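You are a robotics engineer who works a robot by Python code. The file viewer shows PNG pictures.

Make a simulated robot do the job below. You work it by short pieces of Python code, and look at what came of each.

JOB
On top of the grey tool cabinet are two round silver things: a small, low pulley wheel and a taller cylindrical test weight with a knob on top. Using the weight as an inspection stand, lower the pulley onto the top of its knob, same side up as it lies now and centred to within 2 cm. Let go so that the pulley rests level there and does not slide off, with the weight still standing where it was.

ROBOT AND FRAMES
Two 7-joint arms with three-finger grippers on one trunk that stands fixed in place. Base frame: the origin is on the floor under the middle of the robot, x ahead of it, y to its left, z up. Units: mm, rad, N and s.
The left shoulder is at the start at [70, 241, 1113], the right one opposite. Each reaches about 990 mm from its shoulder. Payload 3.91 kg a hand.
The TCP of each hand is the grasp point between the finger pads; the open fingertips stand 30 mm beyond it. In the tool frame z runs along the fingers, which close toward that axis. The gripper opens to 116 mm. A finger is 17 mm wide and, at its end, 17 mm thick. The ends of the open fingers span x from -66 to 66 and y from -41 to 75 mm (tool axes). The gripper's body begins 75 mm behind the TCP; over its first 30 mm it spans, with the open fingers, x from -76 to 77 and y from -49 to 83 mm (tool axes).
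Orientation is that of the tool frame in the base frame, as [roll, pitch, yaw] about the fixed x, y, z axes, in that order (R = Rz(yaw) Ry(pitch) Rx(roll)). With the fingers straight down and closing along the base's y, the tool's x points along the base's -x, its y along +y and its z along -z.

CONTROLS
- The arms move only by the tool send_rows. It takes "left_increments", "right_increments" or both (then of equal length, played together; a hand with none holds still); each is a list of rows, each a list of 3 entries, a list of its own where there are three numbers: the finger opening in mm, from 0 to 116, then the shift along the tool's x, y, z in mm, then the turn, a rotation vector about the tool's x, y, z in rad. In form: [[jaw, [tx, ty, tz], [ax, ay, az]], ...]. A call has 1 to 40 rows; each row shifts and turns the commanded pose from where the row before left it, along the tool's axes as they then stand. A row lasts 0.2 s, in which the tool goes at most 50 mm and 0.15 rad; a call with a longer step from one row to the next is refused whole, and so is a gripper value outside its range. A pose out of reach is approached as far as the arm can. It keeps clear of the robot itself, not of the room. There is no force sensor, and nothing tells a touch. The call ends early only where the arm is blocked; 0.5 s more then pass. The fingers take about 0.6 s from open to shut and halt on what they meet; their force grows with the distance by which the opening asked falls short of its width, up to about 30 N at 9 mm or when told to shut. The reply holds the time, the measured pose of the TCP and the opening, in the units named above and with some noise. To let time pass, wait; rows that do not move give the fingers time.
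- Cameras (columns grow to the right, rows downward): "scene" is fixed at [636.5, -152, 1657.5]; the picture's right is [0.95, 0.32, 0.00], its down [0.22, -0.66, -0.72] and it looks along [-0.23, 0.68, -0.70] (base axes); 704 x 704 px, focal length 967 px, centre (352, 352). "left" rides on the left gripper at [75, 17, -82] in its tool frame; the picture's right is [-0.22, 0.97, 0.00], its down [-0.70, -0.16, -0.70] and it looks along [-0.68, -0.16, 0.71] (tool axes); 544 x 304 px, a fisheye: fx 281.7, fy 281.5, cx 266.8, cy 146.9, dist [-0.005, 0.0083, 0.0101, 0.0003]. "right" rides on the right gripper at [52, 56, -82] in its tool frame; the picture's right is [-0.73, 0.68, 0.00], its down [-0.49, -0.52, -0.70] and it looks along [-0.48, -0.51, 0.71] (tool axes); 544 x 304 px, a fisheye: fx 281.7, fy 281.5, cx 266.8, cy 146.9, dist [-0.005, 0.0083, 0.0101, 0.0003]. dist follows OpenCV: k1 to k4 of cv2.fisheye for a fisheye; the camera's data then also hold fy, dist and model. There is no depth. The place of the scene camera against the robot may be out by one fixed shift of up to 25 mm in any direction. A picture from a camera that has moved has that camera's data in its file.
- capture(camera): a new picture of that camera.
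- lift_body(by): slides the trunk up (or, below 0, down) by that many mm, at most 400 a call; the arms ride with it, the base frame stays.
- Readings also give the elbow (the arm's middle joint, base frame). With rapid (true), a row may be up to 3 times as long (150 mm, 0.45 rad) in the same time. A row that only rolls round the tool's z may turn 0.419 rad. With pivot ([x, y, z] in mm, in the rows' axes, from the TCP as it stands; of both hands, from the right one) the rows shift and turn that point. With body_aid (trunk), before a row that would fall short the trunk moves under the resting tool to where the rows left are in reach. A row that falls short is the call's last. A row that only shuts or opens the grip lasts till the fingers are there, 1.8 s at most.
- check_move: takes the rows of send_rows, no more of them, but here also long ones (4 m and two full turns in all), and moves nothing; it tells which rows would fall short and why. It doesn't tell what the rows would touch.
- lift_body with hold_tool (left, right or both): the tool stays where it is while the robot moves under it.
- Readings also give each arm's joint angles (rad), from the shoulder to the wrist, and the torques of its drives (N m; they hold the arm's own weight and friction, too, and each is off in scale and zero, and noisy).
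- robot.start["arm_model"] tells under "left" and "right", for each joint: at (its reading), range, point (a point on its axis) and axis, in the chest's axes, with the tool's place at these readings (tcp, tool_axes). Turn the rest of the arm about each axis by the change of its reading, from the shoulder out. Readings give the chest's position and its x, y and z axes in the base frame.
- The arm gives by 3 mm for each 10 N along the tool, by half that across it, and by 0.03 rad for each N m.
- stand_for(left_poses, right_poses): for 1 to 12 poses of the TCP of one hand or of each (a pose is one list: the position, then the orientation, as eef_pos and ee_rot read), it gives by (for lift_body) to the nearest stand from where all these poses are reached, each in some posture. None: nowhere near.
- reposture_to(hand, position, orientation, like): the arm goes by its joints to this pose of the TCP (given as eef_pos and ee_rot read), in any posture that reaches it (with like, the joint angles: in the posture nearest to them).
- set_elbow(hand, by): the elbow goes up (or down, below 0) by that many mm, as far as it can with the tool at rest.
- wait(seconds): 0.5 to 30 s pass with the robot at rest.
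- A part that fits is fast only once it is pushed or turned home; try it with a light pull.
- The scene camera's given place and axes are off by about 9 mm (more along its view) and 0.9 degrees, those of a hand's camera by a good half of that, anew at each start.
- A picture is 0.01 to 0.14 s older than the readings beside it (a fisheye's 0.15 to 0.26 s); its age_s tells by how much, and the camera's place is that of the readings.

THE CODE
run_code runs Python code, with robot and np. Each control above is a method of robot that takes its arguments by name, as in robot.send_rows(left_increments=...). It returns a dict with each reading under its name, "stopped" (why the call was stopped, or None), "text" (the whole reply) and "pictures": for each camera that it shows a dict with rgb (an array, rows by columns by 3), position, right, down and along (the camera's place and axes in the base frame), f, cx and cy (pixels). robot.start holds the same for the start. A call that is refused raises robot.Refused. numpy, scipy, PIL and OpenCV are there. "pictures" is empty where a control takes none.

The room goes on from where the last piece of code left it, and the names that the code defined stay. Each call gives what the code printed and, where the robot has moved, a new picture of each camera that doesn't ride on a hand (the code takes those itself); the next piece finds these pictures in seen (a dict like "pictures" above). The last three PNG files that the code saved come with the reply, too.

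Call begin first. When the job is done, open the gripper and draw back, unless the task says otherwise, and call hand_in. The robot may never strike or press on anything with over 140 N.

Request:
begin()

```text
The code runs in /workdir/runs/start0.
time: 0.0
left_eef_pos: [492.9, 513.0, 1228.6]
left_ee_rot: [-3.138, -0.001, 3.14]
left_finger_gap: 116.1
left_joint angles: [2.883, -0.003, -0.709, 1.482, 0.717, -1.763, -0.164]
left_joint torques: [15.07, -7.3, 1.11, -13.23, -0.12, 0.11, 0.18]
left_elbow: [188.7, 260.7, 1465.8]
right_eef_pos: [433.3, 45.3, 1276.1]
right_ee_rot: [3.141, -0.001, -3.141]
right_finger_gap: 115.9
right_joint angles: [2.539, 0.264, 1.393, 1.496, 1.737, 2.166, -2.67]
right_joint torques: [17.91, 4.79, 6.0, -8.73, -0.08, -0.06, -0.18]
right_elbow: [282.1, -306.9, 1413.1]
trunk travel left (down, up): [-650.0, 190.0]
chest position: [3.5, 1.4, 1111.7]
chest axes: [[1.0, 0.0002, -0.0032], [-0.0002, 1.0, -0.0011], [0.0032, 0.0011, 1.0]]
at 0 s; pictures: scene
```

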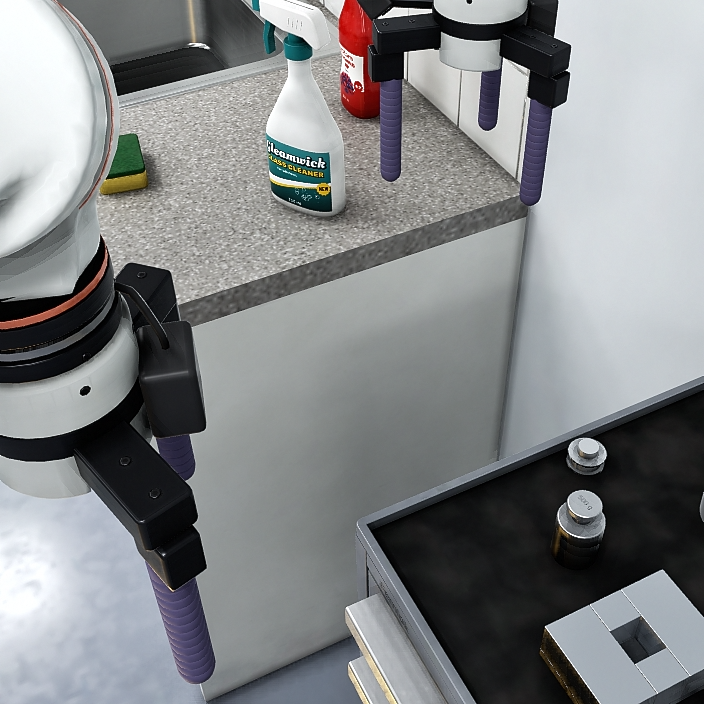

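```python
from PIL import Image
import cv2, json
print({k:(v if k not in('pictures','text') else '...') for k,v in robot.start.items()})
def save(p,name,scale=1,crop=None):
    im=Image.fromarray(p['rgb'])
    if crop: im=im.crop(crop)
    if scale!=1: im=im.resize((int(im.width*scale),int(im.height*scale)),Image.LANCZOS)
    im.save(name)
sc=robot.start['pictures']['scene']
print({k:v for k,v in sc.items() if k!='rgb'})
save(sc,'sc_crop.png',5,(520,410,660,590))
for c in('left','right'):
    r=robot.capture(camera=c)
    p=r['pictures'][c]
    print({k:v for k,v in p.items() if k!='rgb'})
    save(p,c+'.png',2)
```

```text
{'stopped': None, 'text': '...', 'time': 0.0, 'left_eef_pos': [492.9, 513.0, 1228.6], 'left_ee_rot': [-3.138, -0.001, 3.14], 'left_finger_gap': 116.1, 'left_joint angles': [2.883, -0.003, -0.709, 1.482, 0.717, -1.763, -0.164], 'left_joint torques': [15.07, -7.3, 1.11, -13.23, -0.12, 0.11, 0.18], 'left_elbow': [188.7, 260.7, 1465.8], 'right_eef_pos': [433.3, 45.3, 1276.1], 'right_ee_rot': [3.141, -0.001, -3.141], 'right_finger_gap': 115.9, 'right_joint angles': [2.539, 0.264, 1.393, 1.496, 1.737, 2.166, -2.67], 'right_joint torques': [17.91, 4.79, 6.0, -8.73, -0.08, -0.06, -0.18], 'right_elbow': [282.1, -306.9, 1413.1], 'trunk travel left (down, up)': [-650.0, 190.0], 'chest position': [3.5, 1.4, 1111.7], 'chest axes': [[1.0, 0.0002, -0.0032], [-0.0002, 1.0, -0.0011], [0.0032, 0.0011, 1.0]], 'pictures': '...', 'arm_model': {'left': {'at': [2.88363, -0.00314, -0.70948, 1.48144, 0.71733, -1.76348, -0.16476], 'range': [[-1.15192, 2.96706], [-0.40143, 2.56563], [-2.56563, 2.56563], [0.03491, 2.51327], [-2.86234, 2.86234], [-2.86234, 2.86234], [-3.00197, 3.00197]], 'point': [[66.4, 163.8, 0.8], [66.4, 239.7, 0.9], [94.4, 239.3, 108.3], [183.6, 259.4, 352.9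], [283.7, 338.3, 372.1], [483.7, 510.2, 345.3], [484.0, 510.3, 290.3]], 'axis': [[0.0, -1.0, -0.0011], [-0.9677, -0.0003, 0.252], [-0.252, 0.0043, -0.9677], [-0.6298, 0.7586, 0.1673], [-0.7543, -0.6486, 0.1014], [0.1392, -0.8549, 0.4998], [-0.0057, -0.0014, 1.0]], 'slides': [False, False, False, False, False, False, False], 'tcp': [485.0, 510.5, 120.3], 'tool_axes': [[-1.0, 0.0, -0.0057], [0.0, 1.0, 0.0014], [0.0057, 0.0014, -1.0]]}, 'right': {'at': [2.5398, 0.26389, 1.39242, 1.49557, 1.7359, 2.16526, -2.66983], 'range': [[-1.15192, 2.96706], [-0.40143, 2.56563], [-2.56563, 2.56563], [0.03491, 2.51327], [-2.86234, 2.86234], [-2.86234, 2.86234], [-3.00197, 3.00197]], 'point': [[66.4, -166.3, 0.4], [66.4, -242.2, 0.3], [126.8, -271.3, 88.8], [277.2, -308.2, 299.1], [335.5, -203.3, 346.2], [423.3, 42.6, 392.0], [423.6, 42.7, 337.0]], 'axis': [[0.0, -1.0, -0.0011], [0.8262, 0.0006, -0.5634], [0.5439, -0.2618, 0.7973], [-0.787, 0.1707, 0.5929], [0.3314, 0.9275, 0.1728], [-0.3908, 0.7722, -0.501], [0.005, 0.0015, -1.0]], 'slides': [False, False, False, False, False, False, False], 'tcp': [424.4, 42.9, 167.0], 'tool_axes': [[-1.0, 0.0003, -0.005], [0.0003, 1.0, 0.0015], [0.005, 0.0015, -1.0]]}}}
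{'position': array([ 636.5, -152. , 1657.5]), 'right': array([0.9473, 0.3204, 0.    ]), 'down': array([ 0.2235, -0.6608, -0.7165]), 'along': array([-0.2296,  0.6787, -0.6976]), 'f': 967.1, 'cx': 352.0, 'cy': 352.0, 'age_s': 0.091}
{'position': array([ 418.4,  530.8, 1310.9]), 'right': array([ 2.235e-01,  9.747e-01, -8.000e-04]), 'down': array([ 0.696 , -0.159 ,  0.7002]), 'along': array([ 0.6823, -0.1571, -0.7139]), 'f': 281.7, 'cx': 266.8, 'cy': 146.9, 'fy': 281.5, 'dist': array([-0.005 ,  0.0083,  0.0101,  0.0003]), 'model': 'fisheye', 'age_s': 0.198}
{'position': array([ 380.7,  101.7, 1358.8]), 'right': array([ 0.7323,  0.681 , -0.0021]), 'down': array([ 0.4873, -0.5219,  0.7001]), 'along': array([ 0.4757, -0.5137, -0.7141]), 'f': 281.7, 'cx': 266.8, 'cy': 146.9, 'fy': 281.5, 'dist': array([-0.005 ,  0.0083,  0.0101,  0.0003]), 'model': 'fisheye', 'age_s': 0.228}
at 0 s; pictures: sc_crop.png, left.png, right.png
```

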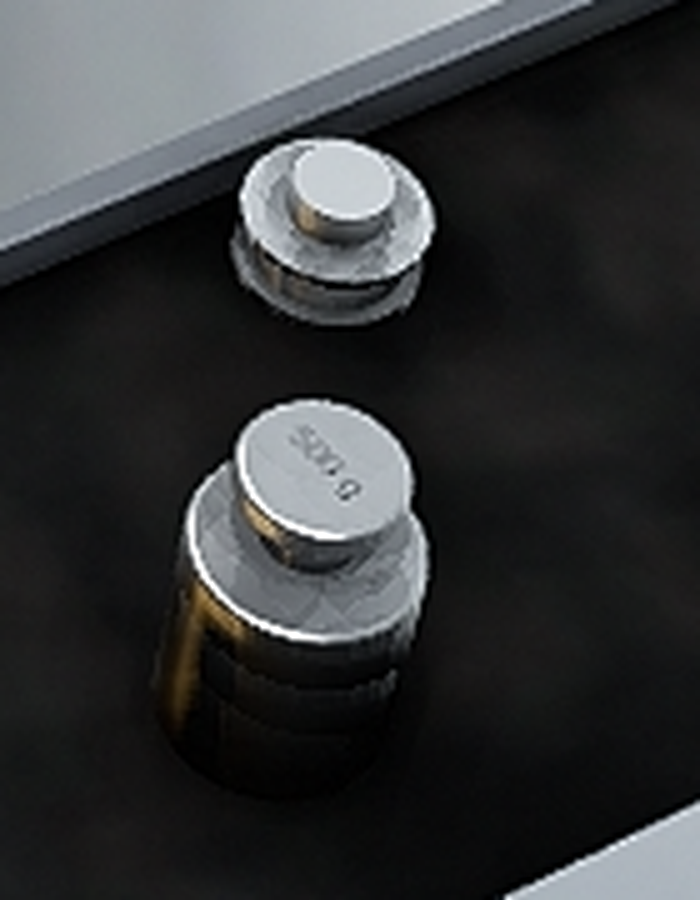

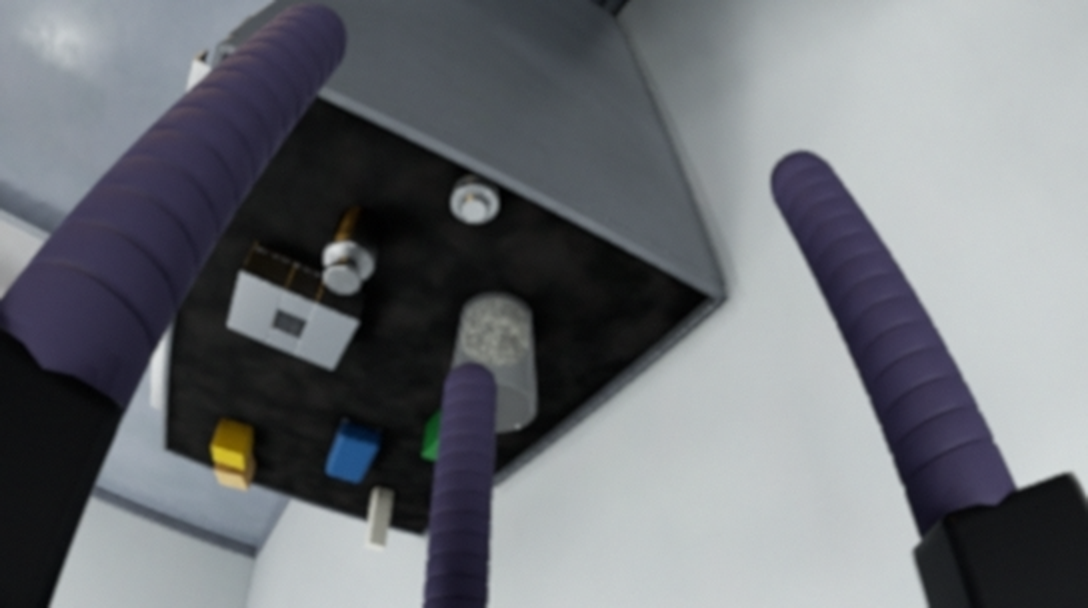

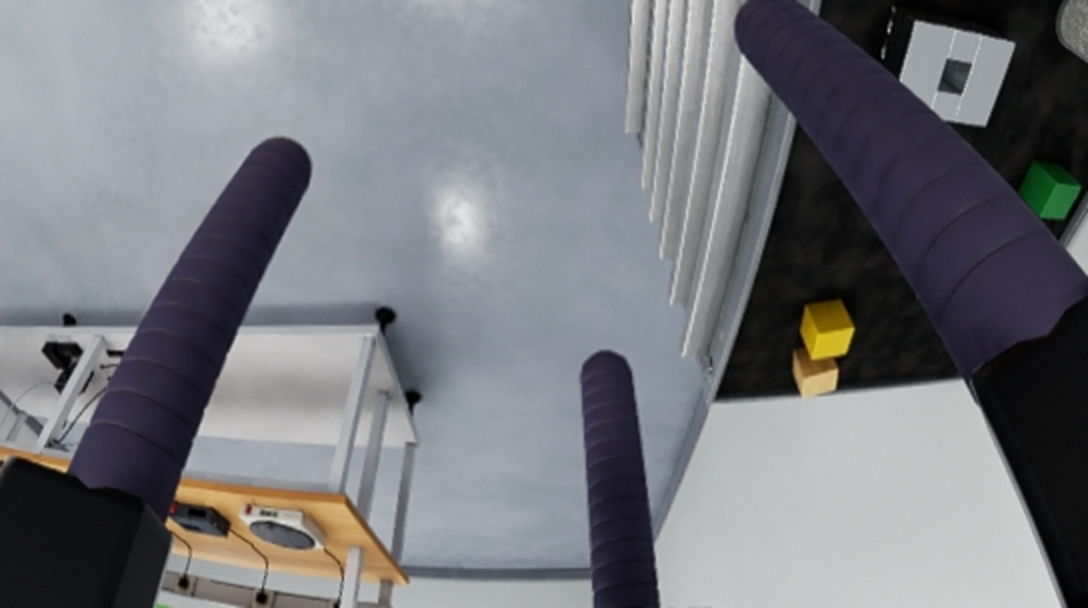

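```python
from scipy.spatial.transform import Rotation as Rot
def ray(p,u,v):
    if p.get('model')=='fisheye':
        K=np.array([[p['f'],0,p['cx']],[0,p['fy'],p['cy']],[0,0,1.]])
        xd=(u-p['cx'])/p['f']; yd=(v-p['cy'])/p['fy']
        td=np.hypot(xd,yd); t=td; k=p['dist']
        for i in range(20):
            f=t*(1+k[0]*t**2+k[1]*t**4+k[2]*t**6+k[3]*t**8)-td
            df=1+3*k[0]*t**2+5*k[1]*t**4+7*k[2]*t**6+9*k[3]*t**8
            t-=f/df
        s=np.sin(t)/td if td>1e-9 else 1
        d=np.array([xd*s,yd*s,np.cos(t)])
    else:
        d=np.array([(u-p['cx'])/p['f'],(v-p['cy'])/p['f'],1.])
    w=d[0]*np.array(p['right'])+d[1]*np.array(p['down'])+d[2]*np.array(p['along'])
    return np.array(p['position'],float),w/np.linalg.norm(w)
def proj(p,X):
    X=np.atleast_2d(X)-np.array(p['position'])
    x=X@p['right'];y=X@p['down'];z=X@p['along']
    if p.get('model')=='fisheye':
        r=np.hypot(x,y);t=np.arctan2(r,z);k=p['dist']
        td=t*(1+k[0]*t**2+k[1]*t**4+k[2]*t**6+k[3]*t**8)
        return np.stack([p['cx']+p['f']*td*x/r,p['cy']+p['fy']*td*y/r],-1)
    return np.stack([p['cx']+p['f']*x/z,p['cy']+p['f']*y/z],-1)
def tri(rays):
    A=np.zeros((3,3));b=np.zeros(3)
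    for o,d in rays:
        M=np.eye(3)-np.outer(d,d);A+=M;b+=M@o
    X=np.linalg.solve(A,b)
    return X,[np.linalg.norm((np.eye(3)-np.outer(d,d))@(X-o)) for o,d in rays]
def atz(r,z):
    o,d=r; return o+d*(z-o[2])/d[2]
L0=robot.capture(camera='left')['pictures']['left']
R0=robot.capture(camera='right')['pictures']['right']
print('pulley top',tri([ray(sc,520+344/5,410+179/5),ray(L0,474/2,207/2)]))
print('knob top',tri([ray(sc,520+323/5,410+467/5),ray(L0,343/2,277/2)]))
print('corner',tri([ray(sc,360,520),ray(L0,315/2,88/2)]))
print('block',tri([ray(sc,545,627),ray(L0,241/2,270/2),ray(R0,915/2,20/2)]))
print('block',tri([ray(sc,663,570),ray(L0,360/2,320/2),ray(R0,1015/2,42/2)]))
print('block',tri([ray(L0,360/2,320/2),ray(R0,1015/2,42/2)]))
print('yellow',tri([ray(L0,231/2,447/2),ray(R0,830/2,338/2)]))
```

```text
pulley top (array([647.1706028 , 442.09249474, 988.75911016]), [np.float64(12.593837355602579), np.float64(12.593837355602695)])
knob top (array([ 652.57776274,  344.3104792 , 1031.19129486]), [np.float64(11.413179868595227), np.float64(11.413179868595208)])
corner (array([503.00994735, 340.95567202, 958.3618694 ]), [np.float64(24.631879497534772), np.float64(24.631879497534605)])
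block (array([ 641.79222883,  239.84964261, 1000.04587613]), [np.float64(15.72022701409405), np.float64(7.092722285664302), np.float64(9.441674634158762)])
block (array([720.57498292, 317.50712744, 999.28037729]), [np.float64(16.43269414420941), np.float64(7.881191473235847), np.float64(9.507375429789054)])
block (array([713.68457795, 312.0208716 , 996.74880145]), [np.float64(1.8326513871116252), np.float64(1.8326513871115468)])
yellow (array([911.51480431,  10.34741429, 990.38817868]), [np.float64(0.5061185482412967), np.float64(0.5061185482415058)])
at 0 s; pictures: none, as the robot has not moved
```

```python
for n,(u,v) in dict(c1=(315,88),c2=(724,297),c3=(166,449),c4=(425,533),cupbase=(496,327),pul=(474,200),wbase=(352,222)).items():
    print(n,atz(ray(L0,u/2,v/2),960).round(0))
for z in (1040,1060,1080,1100): print('cup top',atz(ray(L0,495/2,398/2),z).round(0))
save(L0,'l.png',6,(140,60,300,230))
```

```text
c1 [526. 351. 960.]
c2 [796. 622. 960.]
c3 [ 958. -184.  960.]
c4 [1273.  144.  960.]
cupbase [788. 410. 960.]
pul [646. 432. 960.]
wbase [642. 329. 960.]
cup top [ 789.  412. 1040.]
cup top [ 762.  421. 1060.]
cup top [ 734.  430. 1080.]
cup top [ 707.  439. 1100.]
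at 0 s; pictures: l.png
```

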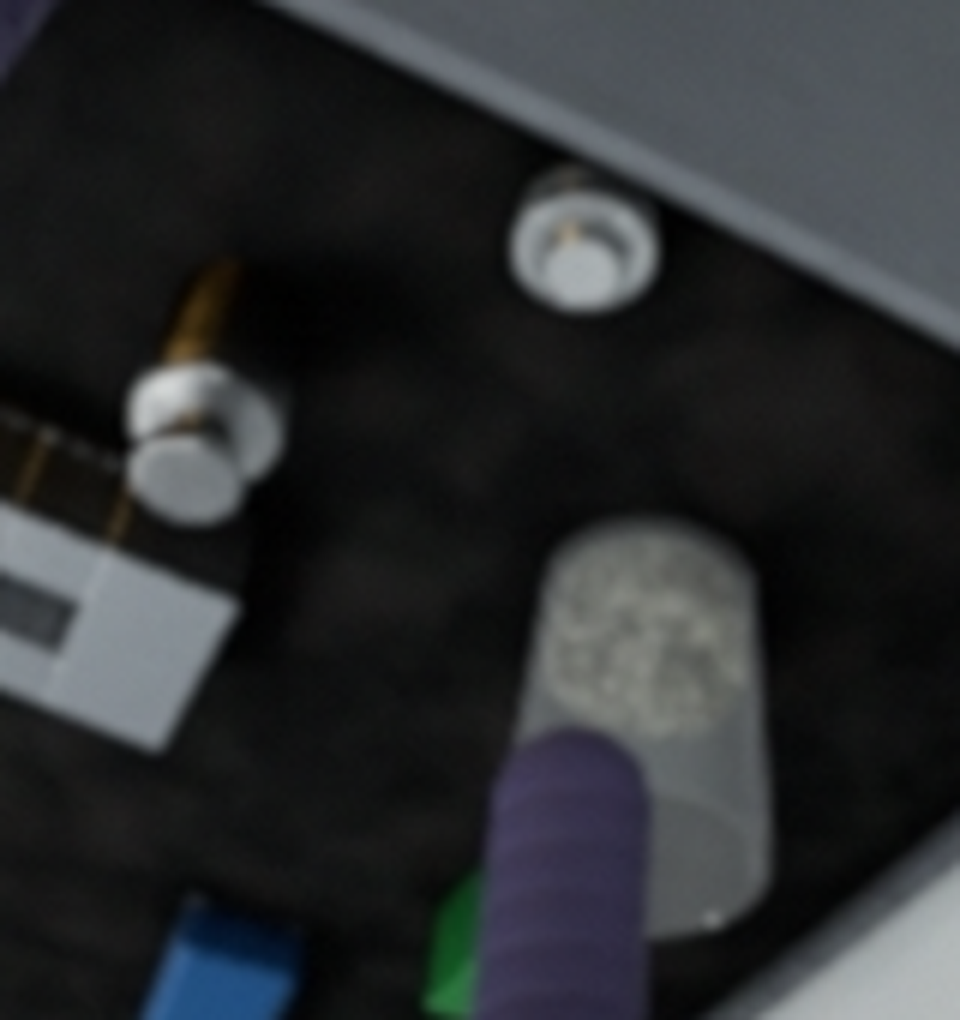

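```python
state={}
def upd(r):
    for k,v in r.items():
        if k not in('pictures','text'): state[k]=v
    return r
upd(robot.start)
def pose(h): return np.array(state[h+'_eef_pos'],float),Rot.from_euler('xyz',state[h+'_ee_rot'])
cmd={h:pose(h) for h in('left','right')}
jaw={'left':116,'right':116}
def down(yaw_deg=0): # fingers down, turned about the base z by yaw from the start orientation
    return Rot.from_euler('z',yaw_deg,degrees=True)*Rot.from_matrix(np.diag([-1.,1,-1]))
def mkrows(h,P,R=None,step=25,astep=0.12,j=None,frm=None):
    p0,R0_=frm if frm is not None else cmd[h]
    P=np.array(P,float)
    if R is None: R=R0_
    rv=(R0_.inv()*R).as_rotvec()
    n=int(max(1,np.ceil(np.linalg.norm(P-p0)/step),np.ceil(np.linalg.norm(rv)/astep)))
    rows=[];Rc=R0_
    for i in range(n):
        rows.append([float(jaw[h] if j is None else j),Rc.inv().apply((P-p0)/n).tolist(),(rv/n).tolist()])
        Rc=Rc*Rot.from_rotvec(rv/n)
    return rows,(P,R)
def go(h,P,R=None,step=25,astep=0.12,j=None,meas=True,quiet=False):
    frm=pose(h) if meas else cmd[h]
    rows,tgt=mkrows(h,P,R,step,astep,j,frm)
    if j is not None: jaw[h]=j
    for i in range(0,len(rows),40):
        r=upd(robot.send_rows(**{h+'_increments':rows[i:i+40]}))
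        if r['stopped']: print('STOPPED',r['stopped'],r['text']);break
    cmd[h]=tgt
    if not quiet: print(h,state[h+'_eef_pos'],state[h+'_ee_rot'],'gap',state[h+'_finger_gap'],'t',state['time'])
    return r
def cap(c,wait=True):
    if wait: upd(robot.wait(seconds=0.5))
    r=robot.capture(camera=c); upd(r)
    return r['pictures'][c]
rows,_=mkrows('left',[560,450,1140],down(0))
print(robot.check_move(left_increments=rows)['text'])
go('left',[560,450,1140],down(0))
L1=cap('left'); save(L1,'l1.png',2)
```

```text
every row is in reach
left [559.4, 449.8, 1139.3] [-3.138, -0.002, 3.14] gap 116.1 t 2.5
at 3 s; pictures: scene, l1.png
```

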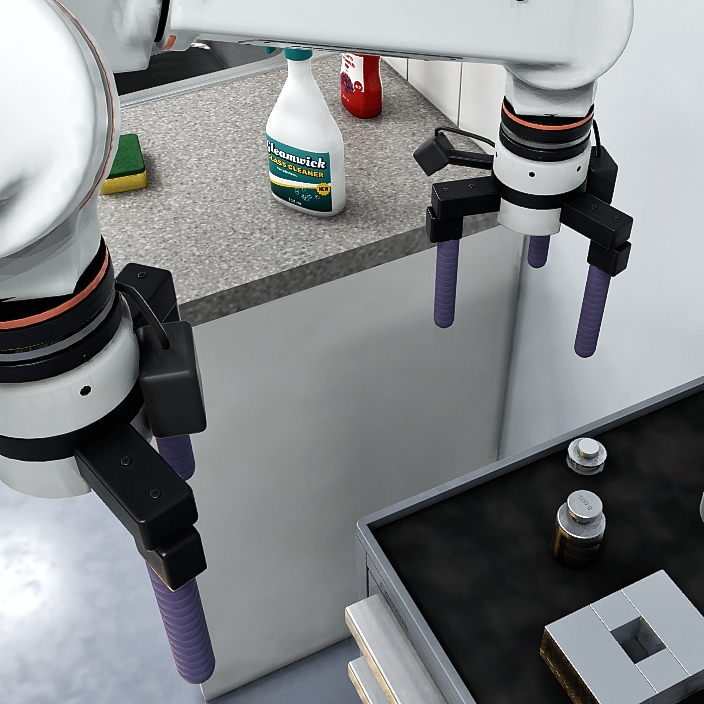

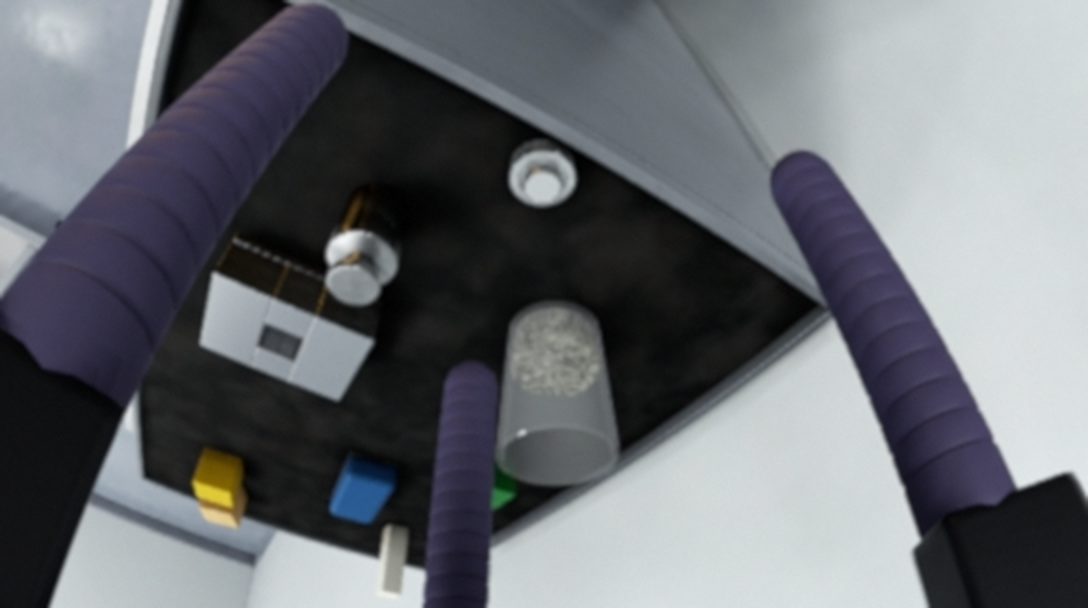

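```python
print('pul',tri([ray(L0,474/2,207/2),ray(L1,542/2,185/2)]))
print('knob',tri([ray(L0,343/2,277/2),ray(L1,353/2,283/2)]))
print('cup',tri([ray(L0,495/2,407/2),ray(L1,557/2,455/2)]))
S1=seen['scene']
go('left',[640,440,1120],down(0))
L2=cap('left'); save(L2,'l2.png',2)
go('left',[640,340,1120],down(0))
L3=cap('left'); save(L3,'l3.png',2)
```

```text
pul (array([646.54518034, 432.90211929, 970.40767631]), [np.float64(0.5936316609136113), np.float64(0.5936316609137637)])
knob (array([ 663.79239851,  321.82181675, 1001.80519785]), [np.float64(0.7522579574270749), np.float64(0.7522579574271155)])
cup (array([ 797.3714868 ,  409.65898409, 1044.22653059]), [np.float64(0.9164793462213167), np.float64(0.9164793462215218)])
left [641.8, 438.8, 1119.8] [3.135, 0.002, -3.14] gap 116.1 t 4.3
left [636.1, 336.7, 1123.8] [3.136, 0.002, -3.138] gap 116.1 t 6.2
at 7 s; pictures: scene, l2.png, l3.png
```

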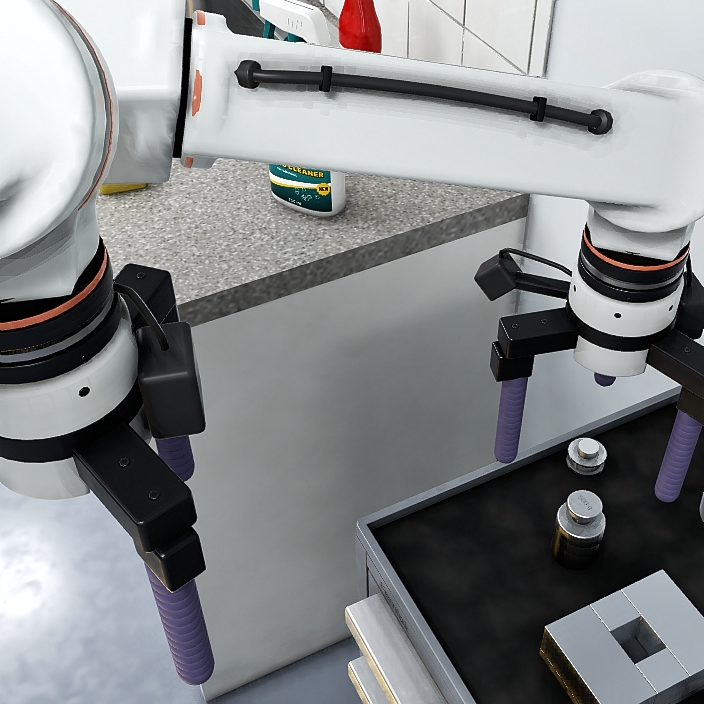

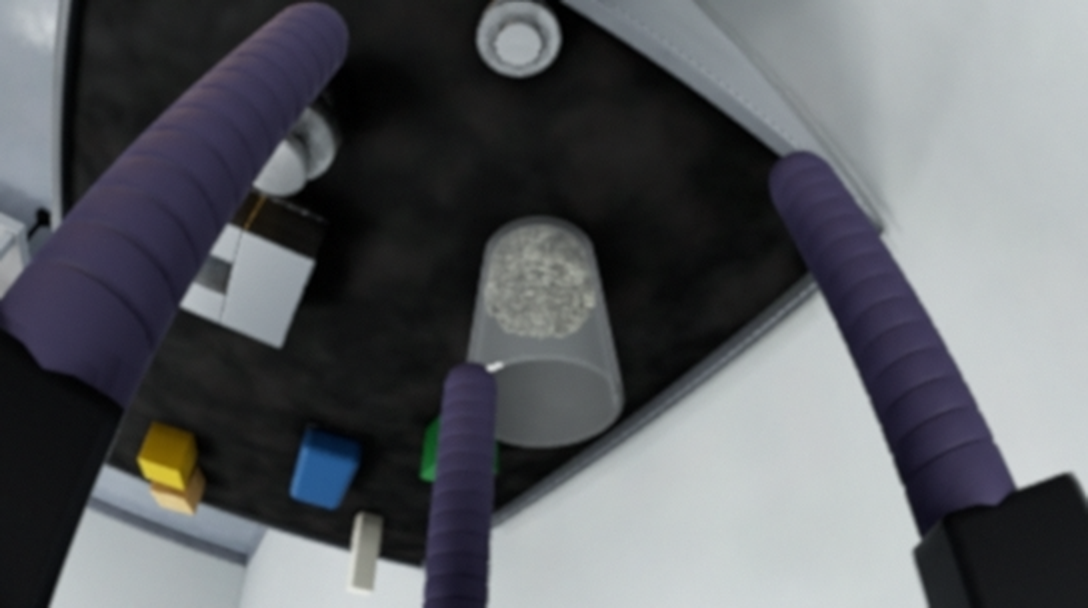

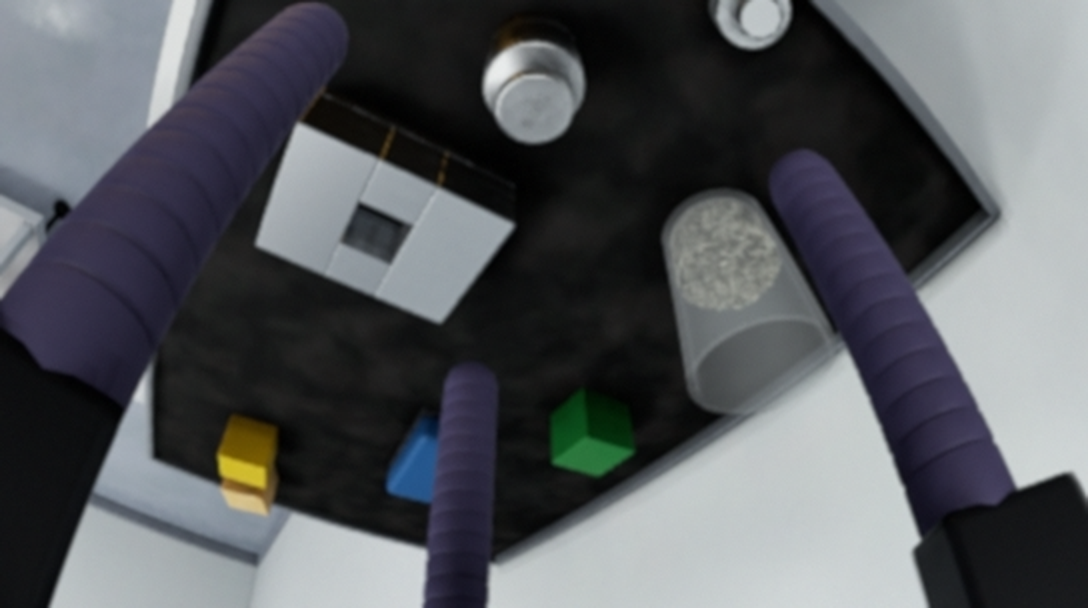

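```python
print(state)
S3=seen['scene']
print('pul',tri([ray(L0,474/2,207/2),ray(L1,542/2,185/2),ray(L2,517.5/2,43/2),ray(L3,760/2,17/2)]))
print('knob',tri([ray(L0,343/2,277/2),ray(L1,353/2,283/2),ray(L3,535/2,108/2)]))
print('cup',tri([ray(L0,495/2,407/2),ray(L1,557/2,455/2),ray(L2,543/2,402/2),ray(L3,765/2,365/2)]))
print('block',tri([ray(L0,360/2,320/2),ray(L1,375/2,340/2),ray(L2,315/2,260/2),ray(L3,515/2,224/2),ray(R0,1015/2,42/2)]))
print('corner',tri([ray(L0,724/2,297/2),ray(L2,886/2,229/2),ray(L3,1000/2,213/2)]))
def overlay(p,pts,name,scale=2,crop=None,col=(255,0,0)):
    im=Image.fromarray(p['rgb']); x0=y0=0
    if crop: im=im.crop(crop); x0,y0=crop[:2]
    im=np.array(im.resize((im.width*scale,im.height*scale),Image.LANCZOS))
    if len(pts):
        for u,v in proj(p,np.array(pts)):
            cv2.circle(im,(int(round((u-x0)*scale)),int(round((v-y0)*scale))),1,col,-1)
    Image.fromarray(im).save(name); return im
def circ(c,r,n=36):
    a=np.linspace(0,2*np.pi,n,endpoint=False)
    return np.array(c)+np.stack([r*np.cos(a),r*np.sin(a),0*a],-1)
def fingers(h,gap=None):
    P,R=pose(h); g=(state[h+'_finger_gap'] if gap is None else gap)/2+8.5
    pts=[]
    for a in (90,210,330):
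        c=np.array([g*np.cos(np.radians(a)),g*np.sin(np.radians(a)),0])
        for z in (21.5,0,-25,-50):
            pts+=list(P+R.apply(circ(c+[0,0,z],8.5,16)))
        pts.append(P+R.apply(c+[0,0,30]))
    return pts
overlay(L3,fingers('left'),'f.png',2)
overlay(S3,fingers('left'),'f2.png',3,(470,330,704,600))
```

```text
{'stopped': None, 'time': 6.7, 'left_eef_pos': [636.0, 336.4, 1123.9], 'left_ee_rot': [3.136, 0.002, -3.138], 'left_finger_gap': 116.1, 'left_joint angles': [2.615, -0.215, -0.494, 1.428, 0.89, -1.585, 0.016], 'left_joint torques': [21.26, 0.95, -1.68, -12.68, -0.1, 0.02, 0.24], 'left_elbow': [277.0, 177.0, 1411.7], 'right_eef_pos': [432.9, 44.3, 1277.5], 'right_ee_rot': [-3.14, -0.001, -3.141], 'right_finger_gap': 115.9, 'right_joint angles': [2.541, 0.264, 1.393, 1.496, 1.737, 2.168, -2.67], 'right_joint torques': [17.4, 5.39, 6.12, -9.36, -0.09, -0.1, -0.11], 'right_elbow': [281.7, -307.3, 1410.7], 'trunk travel left (down, up)': [-650.0, 190.0], 'chest position': [4.5, 0.8, 1112.3], 'chest axes': [[1.0, 0.0, -0.0038], [0.0, 1.0, -0.0005], [0.0038, 0.0005, 1.0]], 'arm_model': {'left': {'at': [2.88363, -0.00314, -0.70948, 1.48144, 0.71733, -1.76348, -0.16476], 'range': [[-1.15192, 2.96706], [-0.40143, 2.56563], [-2.56563, 2.56563], [0.03491, 2.51327], [-2.86234, 2.86234], [-2.86234, 2.86234], [-3.00197, 3.00197]], 'point': [[66.4, 163.8, 0.8], [66.4, 239.7, 0.9], [94.4, 239.3, 108.3], [183.6, 259.4, 352.9], [283.7, 338.3, 372.1], [483.7, 510.2, 345.3], [484.0, 510.3, 290.3]], 'axis': [[0.0, -1.0, -0.0011], [-0.9677, -0.0003, 0.252], [-0.252, 0.0043, -0.9677], [-0.6298, 0.7586, 0.1673], [-0.7543, -0.6486, 0.1014], [0.1392, -0.8549, 0.4998], [-0.0057, -0.0014, 1.0]], 'slides': [False, False, False, False, False, False, False], 'tcp': [485.0, 510.5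, 120.3], 'tool_axes': [[-1.0, 0.0, -0.0057], [0.0, 1.0, 0.0014], [0.0057, 0.0014, -1.0]]}, 'right': {'at': [2.5398, 0.26389, 1.39242, 1.49557, 1.7359, 2.16526, -2.66983], 'range': [[-1.15192, 2.96706], [-0.40143, 2.56563], [-2.56563, 2.56563], [0.03491, 2.51327], [-2.86234, 2.86234], [-2.86234, 2.86234], [-3.00197, 3.00197]], 'point': [[66.4, -166.3, 0.4], [66.4, -242.2, 0.3], [126.8, -271.3, 88.8], [277.2, -308.2, 299.1], [335.5, -203.3, 346.2], [423.3, 42.6, 392.0], [423.6, 42.7, 337.0]], 'axis': [[0.0, -1.0, -0.0011], [0.8262, 0.0006, -0.5634], [0.5439, -0.2618, 0.7973], [-0.787, 0.1707, 0.5929], [0.3314, 0.9275, 0.1728], [-0.3908, 0.7722, -0.501], [0.005, 0.0015, -1.0]], 'slides': [False, False, False, False, False, False, False], 'tcp': [424.4, 42.9, 167.0], 'tool_axes': [[-1.0, 0.0003, -0.005], [0.0003, 1.0, 0.0015], [0.005, 0.0015, -1.0]]}}, "left joints allow a turn about the tool's z of": [4.887, -0.524], 'taken': ''}
pul (array([640.83532363, 435.02594772, 979.10087091]), [np.float64(0.718063787871931), np.float64(1.120988531566513), np.float64(0.5698363615686647), np.float64(0.2009692104343947)])
knob (array([ 646.04951842,  336.50775302, 1023.88531603]), [np.float64(0.7982252372288553), np.float64(0.8087533064172353), np.float64(0.09631886602370278)])
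cup (array([ 773.95329912,  415.41180607, 1057.73128826]), [np.float64(2.5999688427671543), np.float64(2.127984430461379), np.float64(0.5344217001807432), np.float64(1.8191612803835555)])
block (array([714.21718431, 311.87337511, 997.52120395]), [np.float64(0.9507128249485712), np.float64(1.814678072751496), np.float64(0.7369070969976061), np.float64(0.16695554074230204), np.float64(2.7463490045708183)])
corner (array([783.38050688, 620.0245842 , 971.86549828]), [np.float64(1.088582020212498), np.float64(2.7531893223908455), np.float64(1.9040681329582148)])
at 7 s; pictures: f.png, f2.png
```

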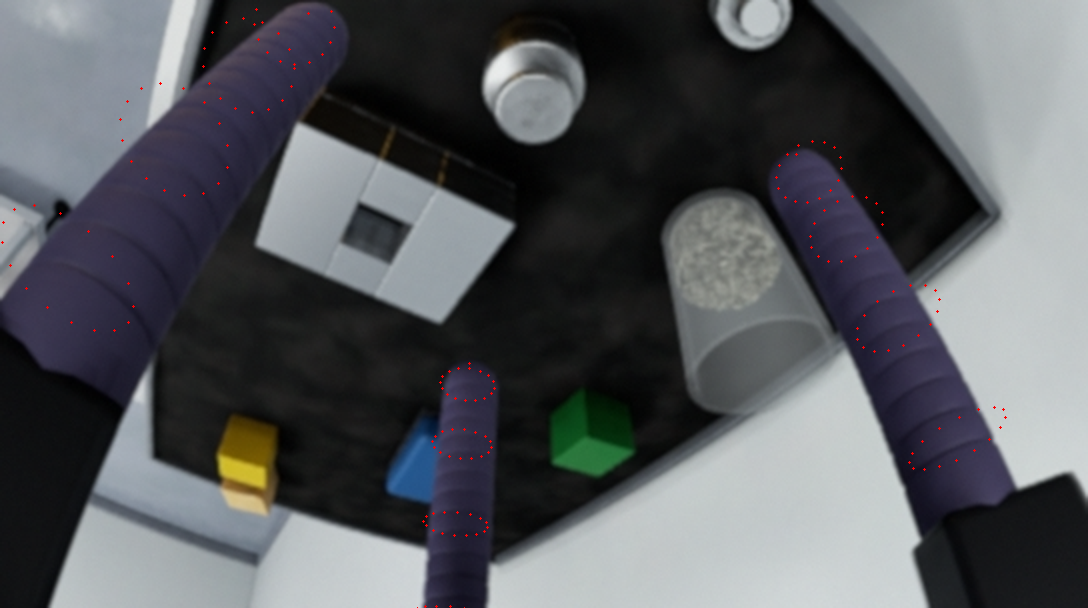

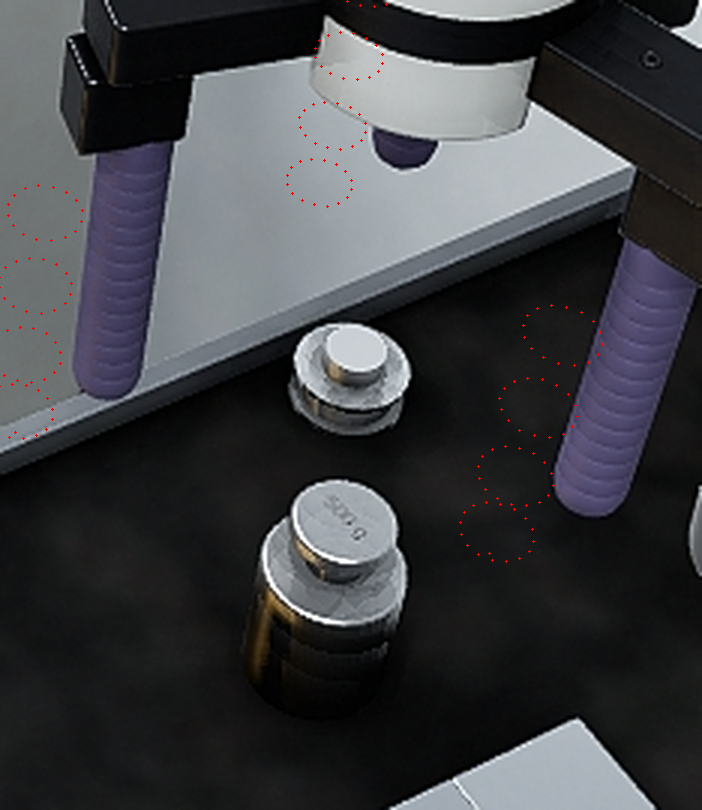

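```python
def grip(h,j,n=3):
    jaw[h]=j
    r=upd(robot.send_rows(**{h+'_increments':[[float(j),[0,0,0],[0,0,0]]]*n}))
    return state[h+'_finger_gap']
def snap(c,wait=True):
    p=dict(cap(c,wait)); p['poses']={h:pose(h) for h in('left','right')}; p['gaps']={h:state[h+'_finger_gap'] for h in('left','right')}; p['cam']=c
    return p
CL=[];CR=[];CS=[]
for g in (116,80,50,25):
    upd(robot.send_rows(left_increments=[[g,[0,0,0],[0,0,0]]]*4,right_increments=[[g,[0,0,0],[0,0,0]]]*4))
    jaw['left']=jaw['right']=g
    CL.append(snap('left'));CR.append(snap('right',False));CS.append(snap('scene',False))
    print(CL[-1]['gaps'],state['left_eef_pos'])
Image.fromarray(np.vstack([np.hstack([a['rgb'],b['rgb']]) for a,b in zip(CL,CR)])).save('cal.png')
```

```text
{'left': 116.1, 'right': 115.9} [636.3, 336.7, 1123.8]
{'left': 80.2, 'right': 79.8} [635.8, 336.9, 1123.6]
{'left': 49.9, 'right': 50.0} [636.2, 337.2, 1123.5]
{'left': 24.8, 'right': 24.9} [637.0, 338.0, 1124.7]
at 14 s; pictures: scene, cal.png
```

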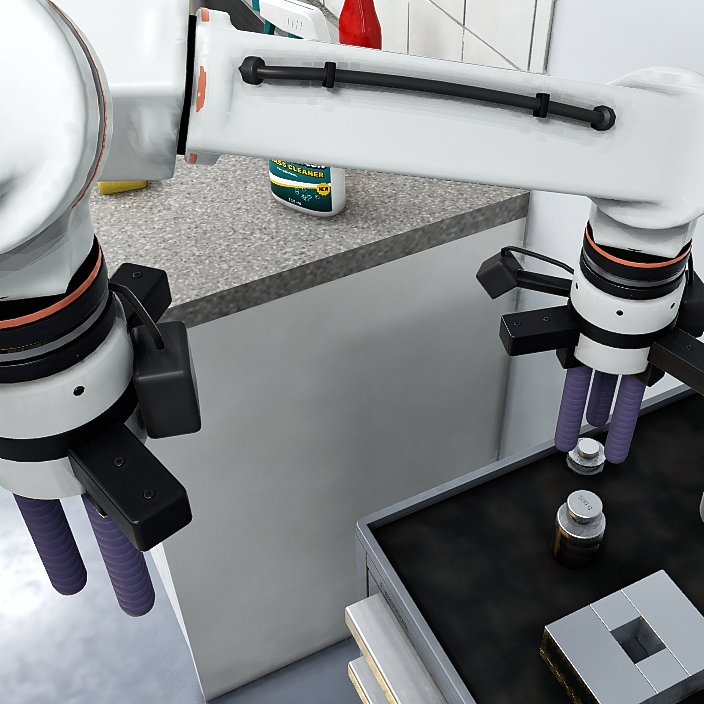

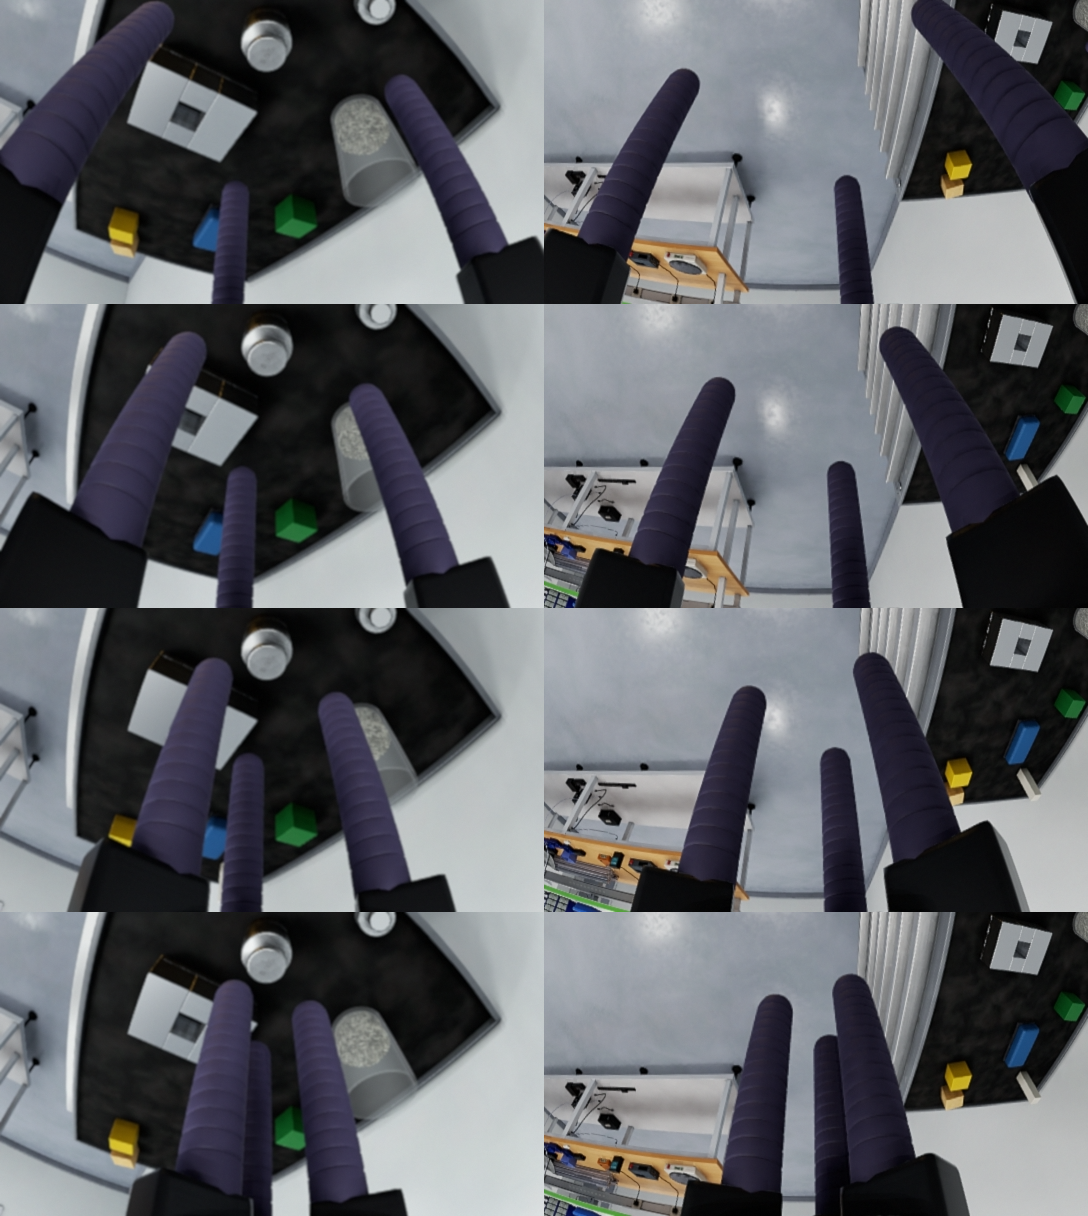

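```python
from scipy.optimize import least_squares
def rays(p,uv):
    uv=np.atleast_2d(np.array(uv,float))
    if p.get('model')=='fisheye':
        xd=(uv[:,0]-p['cx'])/p['f']; yd=(uv[:,1]-p['cy'])/p['fy']
        td=np.hypot(xd,yd)+1e-12; t=td.copy(); k=p['dist']
        for i in range(8):
            t-=(t*(1+k[0]*t**2+k[1]*t**4+k[2]*t**6+k[3]*t**8)-td)/(1+3*k[0]*t**2+5*k[1]*t**4+7*k[2]*t**6+9*k[3]*t**8)
        s=np.sin(t)/td
        d=np.stack([xd*s,yd*s,np.cos(t)],-1)
    else:
        d=np.stack([(uv[:,0]-p['cx'])/p['f'],(uv[:,1]-p['cy'])/p['f'],np.ones(len(uv))],-1)
    return d/np.linalg.norm(d,axis=1,keepdims=True)
def camR(p): return np.stack([p['right'],p['down'],p['along']],1)
def corr(p,c):
    q=dict(p); M=camR(p)
    q['position']=np.array(p['position'])+M@c[:3]
    M2=M@Rot.from_rotvec(c[3:6]).as_matrix()
    q['right'],q['down'],q['along']=M2.T
    return q
from skimage import measure
```

```text
Traceback (most recent call last):
  File "code8", line 22, in <module>
    from skimage import measure
ModuleNotFoundError: No module named 'skimage'
at 14 s; pictures: none, as the robot has not moved
```

```python
def purple(p):
    a=cv2.GaussianBlur(p['rgb'].astype(np.float32),(0,0),0.8)
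    R,G,B=a[...,0],a[...,1],a[...,2]
    m=((R+B)/2-G>7)&(B>R)&(R>G-1)&(B<170)&(B-G>10)
    m=cv2.morphologyEx(m.astype(np.uint8),cv2.MORPH_OPEN,np.ones((5,5),np.uint8))
    m=cv2.morphologyEx(m,cv2.MORPH_CLOSE,np.ones((3,3),np.uint8))
    return m
def edgepts(p):
    m=purple(p)
    cs,_=cv2.findContours(m,cv2.RETR_EXTERNAL,cv2.CHAIN_APPROX_NONE)
    g=cv2.GaussianBlur(p['rgb'].astype(np.float32),(0,0),0.7)
    from scipy.ndimage import map_coordinates,gaussian_filter1d
    out=[]
    for c in cs:
        if len(c)<60: continue
        c=c[:,0,:].astype(float); cs_=gaussian_filter1d(c,3,axis=0,mode='wrap')
        t=np.roll(cs_,-1,0)-np.roll(cs_,1,0); t/=np.linalg.norm(t,axis=1,keepdims=True)+1e-9
        n=np.stack([t[:,1],-t[:,0]],1)
        s=np.arange(-3.5,3.6,0.25)
        for q,nn in zip(cs_[::2],n[::2]):
            if q[0]<5 or q[1]<2 or q[0]>m.shape[1]-6 or q[1]>m.shape[0]-6: continue
            xy=q+s[:,None]*nn
            v=np.stack([map_coordinates(g[...,k],[xy[:,1],xy[:,0]],order=1) for k in range(3)],1)
            d=np.linalg.norm(np.gradient(v,axis=0),axis=1); d=gaussian_filter1d(d,2)
            i=d.argmax()
            if 2<i<len(s)-3: out.append(xy[i]+0.5)
    return np.array(out)
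def fingdist(o,D,P,R,gap,z0=21.5):
    # distance of rays to the three finger axes (segments), in tool frame
    o=R.inv().apply(o-P); D=R.inv().apply(D)
    best=np.full(len(D),1e9); bz=np.zeros(len(D)); bt=np.ones(len(D))
    for a in (90,210,330):
        c=np.array([(gap/2+8.5)*np.cos(np.radians(a)),(gap/2+8.5)*np.sin(np.radians(a)),0])
        w=o-c
        t=-(w[0]*D[:,0]+w[1]*D[:,1])/(D[:,0]**2+D[:,1]**2)
        z=np.clip(w[2]+t*D[:,2],-75,z0)
        Q=np.stack([0*z,0*z,z],1)-w
        t=(Q*D).sum(1)
        d=np.linalg.norm(Q-t[:,None]*D,axis=1)
        k=d<best; best[k]=d[k]; bz[k]=z[k]; bt[k]=t[k]
    return best,bz,bt
CAL={}
for h,C in(('left',CL),('right',CR)):
    E=[edgepts(p) for p in C]; Ds=[rays(p,e) for p,e in zip(C,E)]
    def res(x,full=False):
        out=[]
        for p,D in zip(C,Ds):
            q=corr(p,x); P,R=p['poses'][h]
            d,z,t=fingdist(q['position'],D@camR(q).T,P,R,p['gaps'][h],x[8])
            out.append((d-(x[6]+x[7]*(21.5-z)/100))/t*p['f']*(z>-55))
        return np.concatenate(out+[x[:3]/5,x[3:6]/0.01,[(x[8]+x[6]-30)*30]])
    x=np.array([0,0,0,0,0,0,8.5,0,21.5])
    for fs in(4,1,0.5):
        s=least_squares(res,x,loss='soft_l1' if fs>1 else 'cauchy',f_scale=fs,x_scale=[1,1,1,.01,.01,.01,1,1,1]); x=s.x
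    print(h,x.round(4),np.median(abs(res(x))))
    CAL[h]=x[:6]
    ims=[]
    for p,e in zip(C,E):
        im=p['rgb'].copy()
        for u,v in e: im[int(v),int(u)]=(0,255,0)
        ims.append(im)
    Image.fromarray(np.vstack([np.hstack(ims[:2]),np.hstack(ims[2:])])).save(h+'_e.png')
```

```text
left [-3.49000e-01 -1.45590e+00 -4.91370e+00  5.30000e-03 -2.70000e-03
 -7.00000e-04  8.60350e+00 -2.92000e-01  2.13963e+01] 0.3045793302924058
right [-4.98400e+00 -8.88400e-01 -6.28640e+00 -2.20000e-03 -2.80000e-03
  2.40000e-03  8.33620e+00  2.67000e-02  2.10438e+01] 0.23343988827372394
at 14 s; pictures: left_e.png, right_e.png
```

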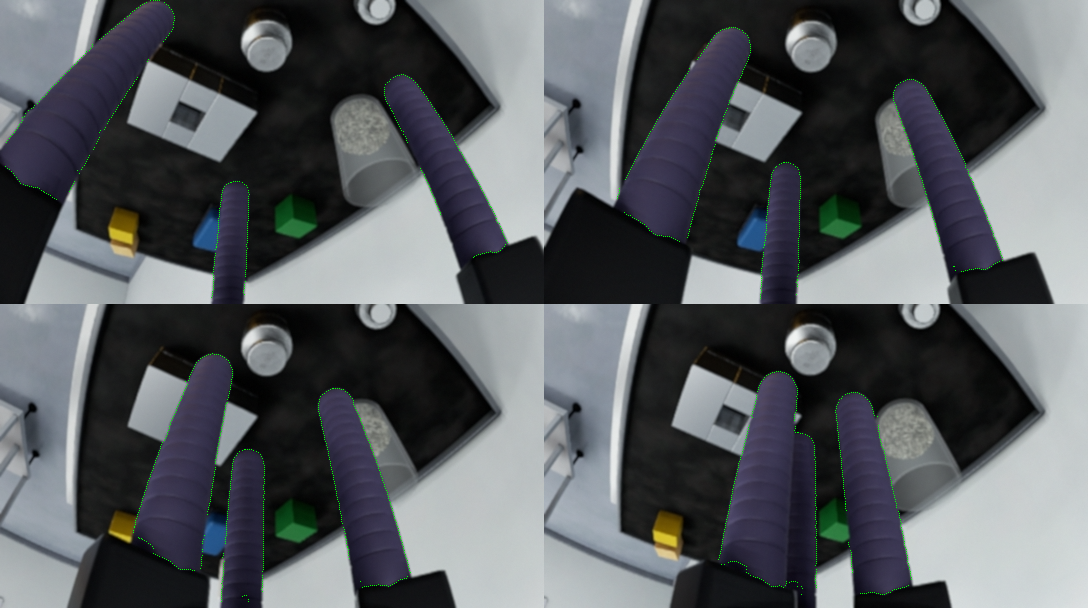

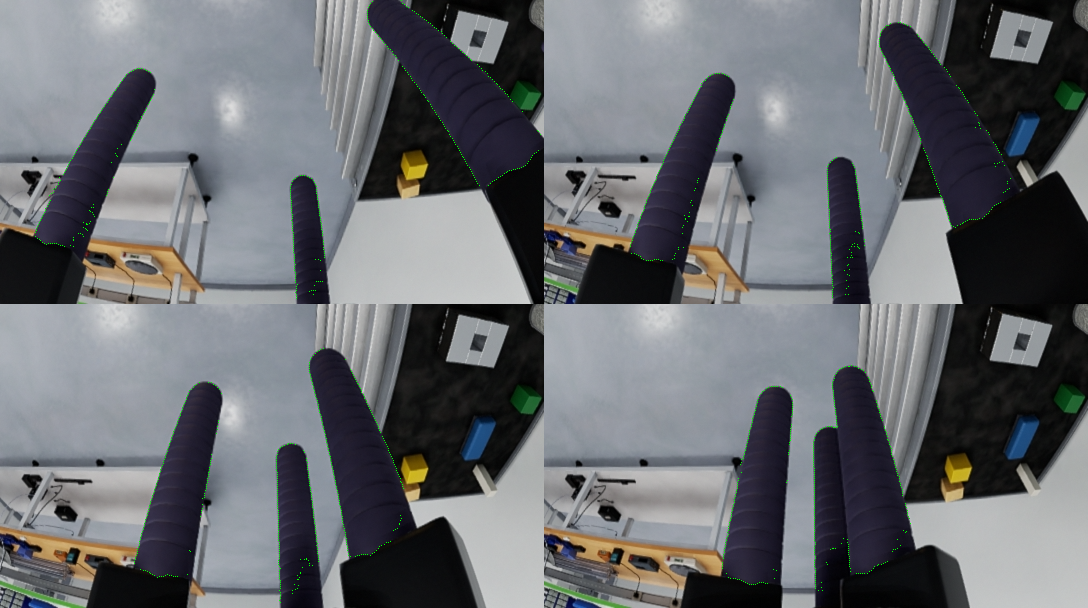

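```python
def cL(p): return corr(p,CAL['left'])
def cR(p): return corr(p,CAL['right'])
a0,a1,a2,a3=map(cL,(L0,L1,L2,L3)); b0=cR(R0)
print('pul',tri([ray(a0,474/2,207/2),ray(a1,542/2,185/2),ray(a2,517.5/2,43/2),ray(a3,760/2,17/2)]))
print('knob',tri([ray(a0,343/2,277/2),ray(a1,353/2,283/2),ray(a3,535/2,108/2)]))
print('block',tri([ray(a0,360/2,320/2),ray(a1,375/2,340/2),ray(a2,315/2,260/2),ray(a3,515/2,224/2),ray(b0,1015/2,42/2)]))
print('corner',tri([ray(a0,724/2,297/2),ray(a2,886/2,229/2),ray(a3,1000/2,213/2)]))
print('c1',atz(ray(a0,315/2,88/2),972),'c3',atz(ray(a3,153/2,458/2),972))
# camera pose in tool frame
TC={}
for h,p in(('left',CL[0]),('right',CR[0])):
    q=corr(p,CAL[h]);P,R=p['poses'][h]
    TC[h]=(R.inv().apply(q['position']-P),R.inv()*Rot.from_matrix(camR(q)))
def tool_for_cam(h,C,yaw,pitch,roll=180):
    y,pp=np.radians([yaw,pitch])
    al=np.array([np.cos(y)*np.cos(pp),np.sin(y)*np.cos(pp),-np.sin(pp)])
    ri=np.array([np.sin(y),-np.cos(y),0]); dn=np.cross(al,ri)
    Rc=Rot.from_matrix(np.stack([ri,dn,al],1))*Rot.from_euler('z',roll,degrees=True)
    R=Rc*TC[h][1].inv(); return np.array(C)-R.apply(TC[h][0]),R
P,R=tool_for_cam('right',[470,205,1075],43,10)
print(P,R.as_euler('xyz'))
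for a in(90,210,330):
    t=P+R.apply([66.5*np.cos(np.radians(a)),66.5*np.sin(np.radians(a)),30]);print(t.round(),(t[0]-520)*.73+(t[1]-350)*.68)
p0,r0=pose('right')
print(robot.check_move(right_increments=[[116,r0.inv().apply(P-p0).tolist(),(r0.inv()*R).as_rotvec().tolist()]])['text'])
print(robot.stand_for(right_poses=[list(P)+list(R.as_euler('xyz'))])['text'])
```

```text
pul (array([635.06479257, 435.19367809, 980.46727624]), [np.float64(1.2755765092872782), np.float64(1.1811556419979758), np.float64(0.7200507843295076), np.float64(0.34576442190696655)])
knob (array([ 640.37104736,  336.56963244, 1025.30031512]), [np.float64(1.0289456059704876), np.float64(0.8969928903788013), np.float64(0.3570637532516597)])
block (array([709.08712269, 311.5386646 , 998.51954403]), [np.float64(0.07421336997519509), np.float64(1.5381043855419434), np.float64(0.6478098155886488), np.float64(0.3062569043093601), np.float64(1.304142237445955)])
corner (array([777.54276686, 619.91939132, 972.70532282]), [np.float64(1.3009785104841427), np.float64(3.0060992516912077), np.float64(1.7849442447287545)])
c1 [515.89495413 355.94734006 972.        ] c3 [ 929.29698948 -156.21219133  972.        ]
[ 551.79265596  286.1319608  1051.86603949] [-2.65843884  0.40680742 -1.46390431]
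[505. 304. 999.] -42.50812965296157
[ 589.  348. 1064.] 48.686217515948655
[ 600.  243. 1019.] -14.595977064127858
right hand would fall short: row 1 (row 1: the arm would meet the other arm; short by 222.0 mm and 1.047 rad; another posture of the arm reaches the last pose; with body_aid the robot looks for a place from which the rows are in reach)
by: 0.0
at 14 s; pictures: scene
```

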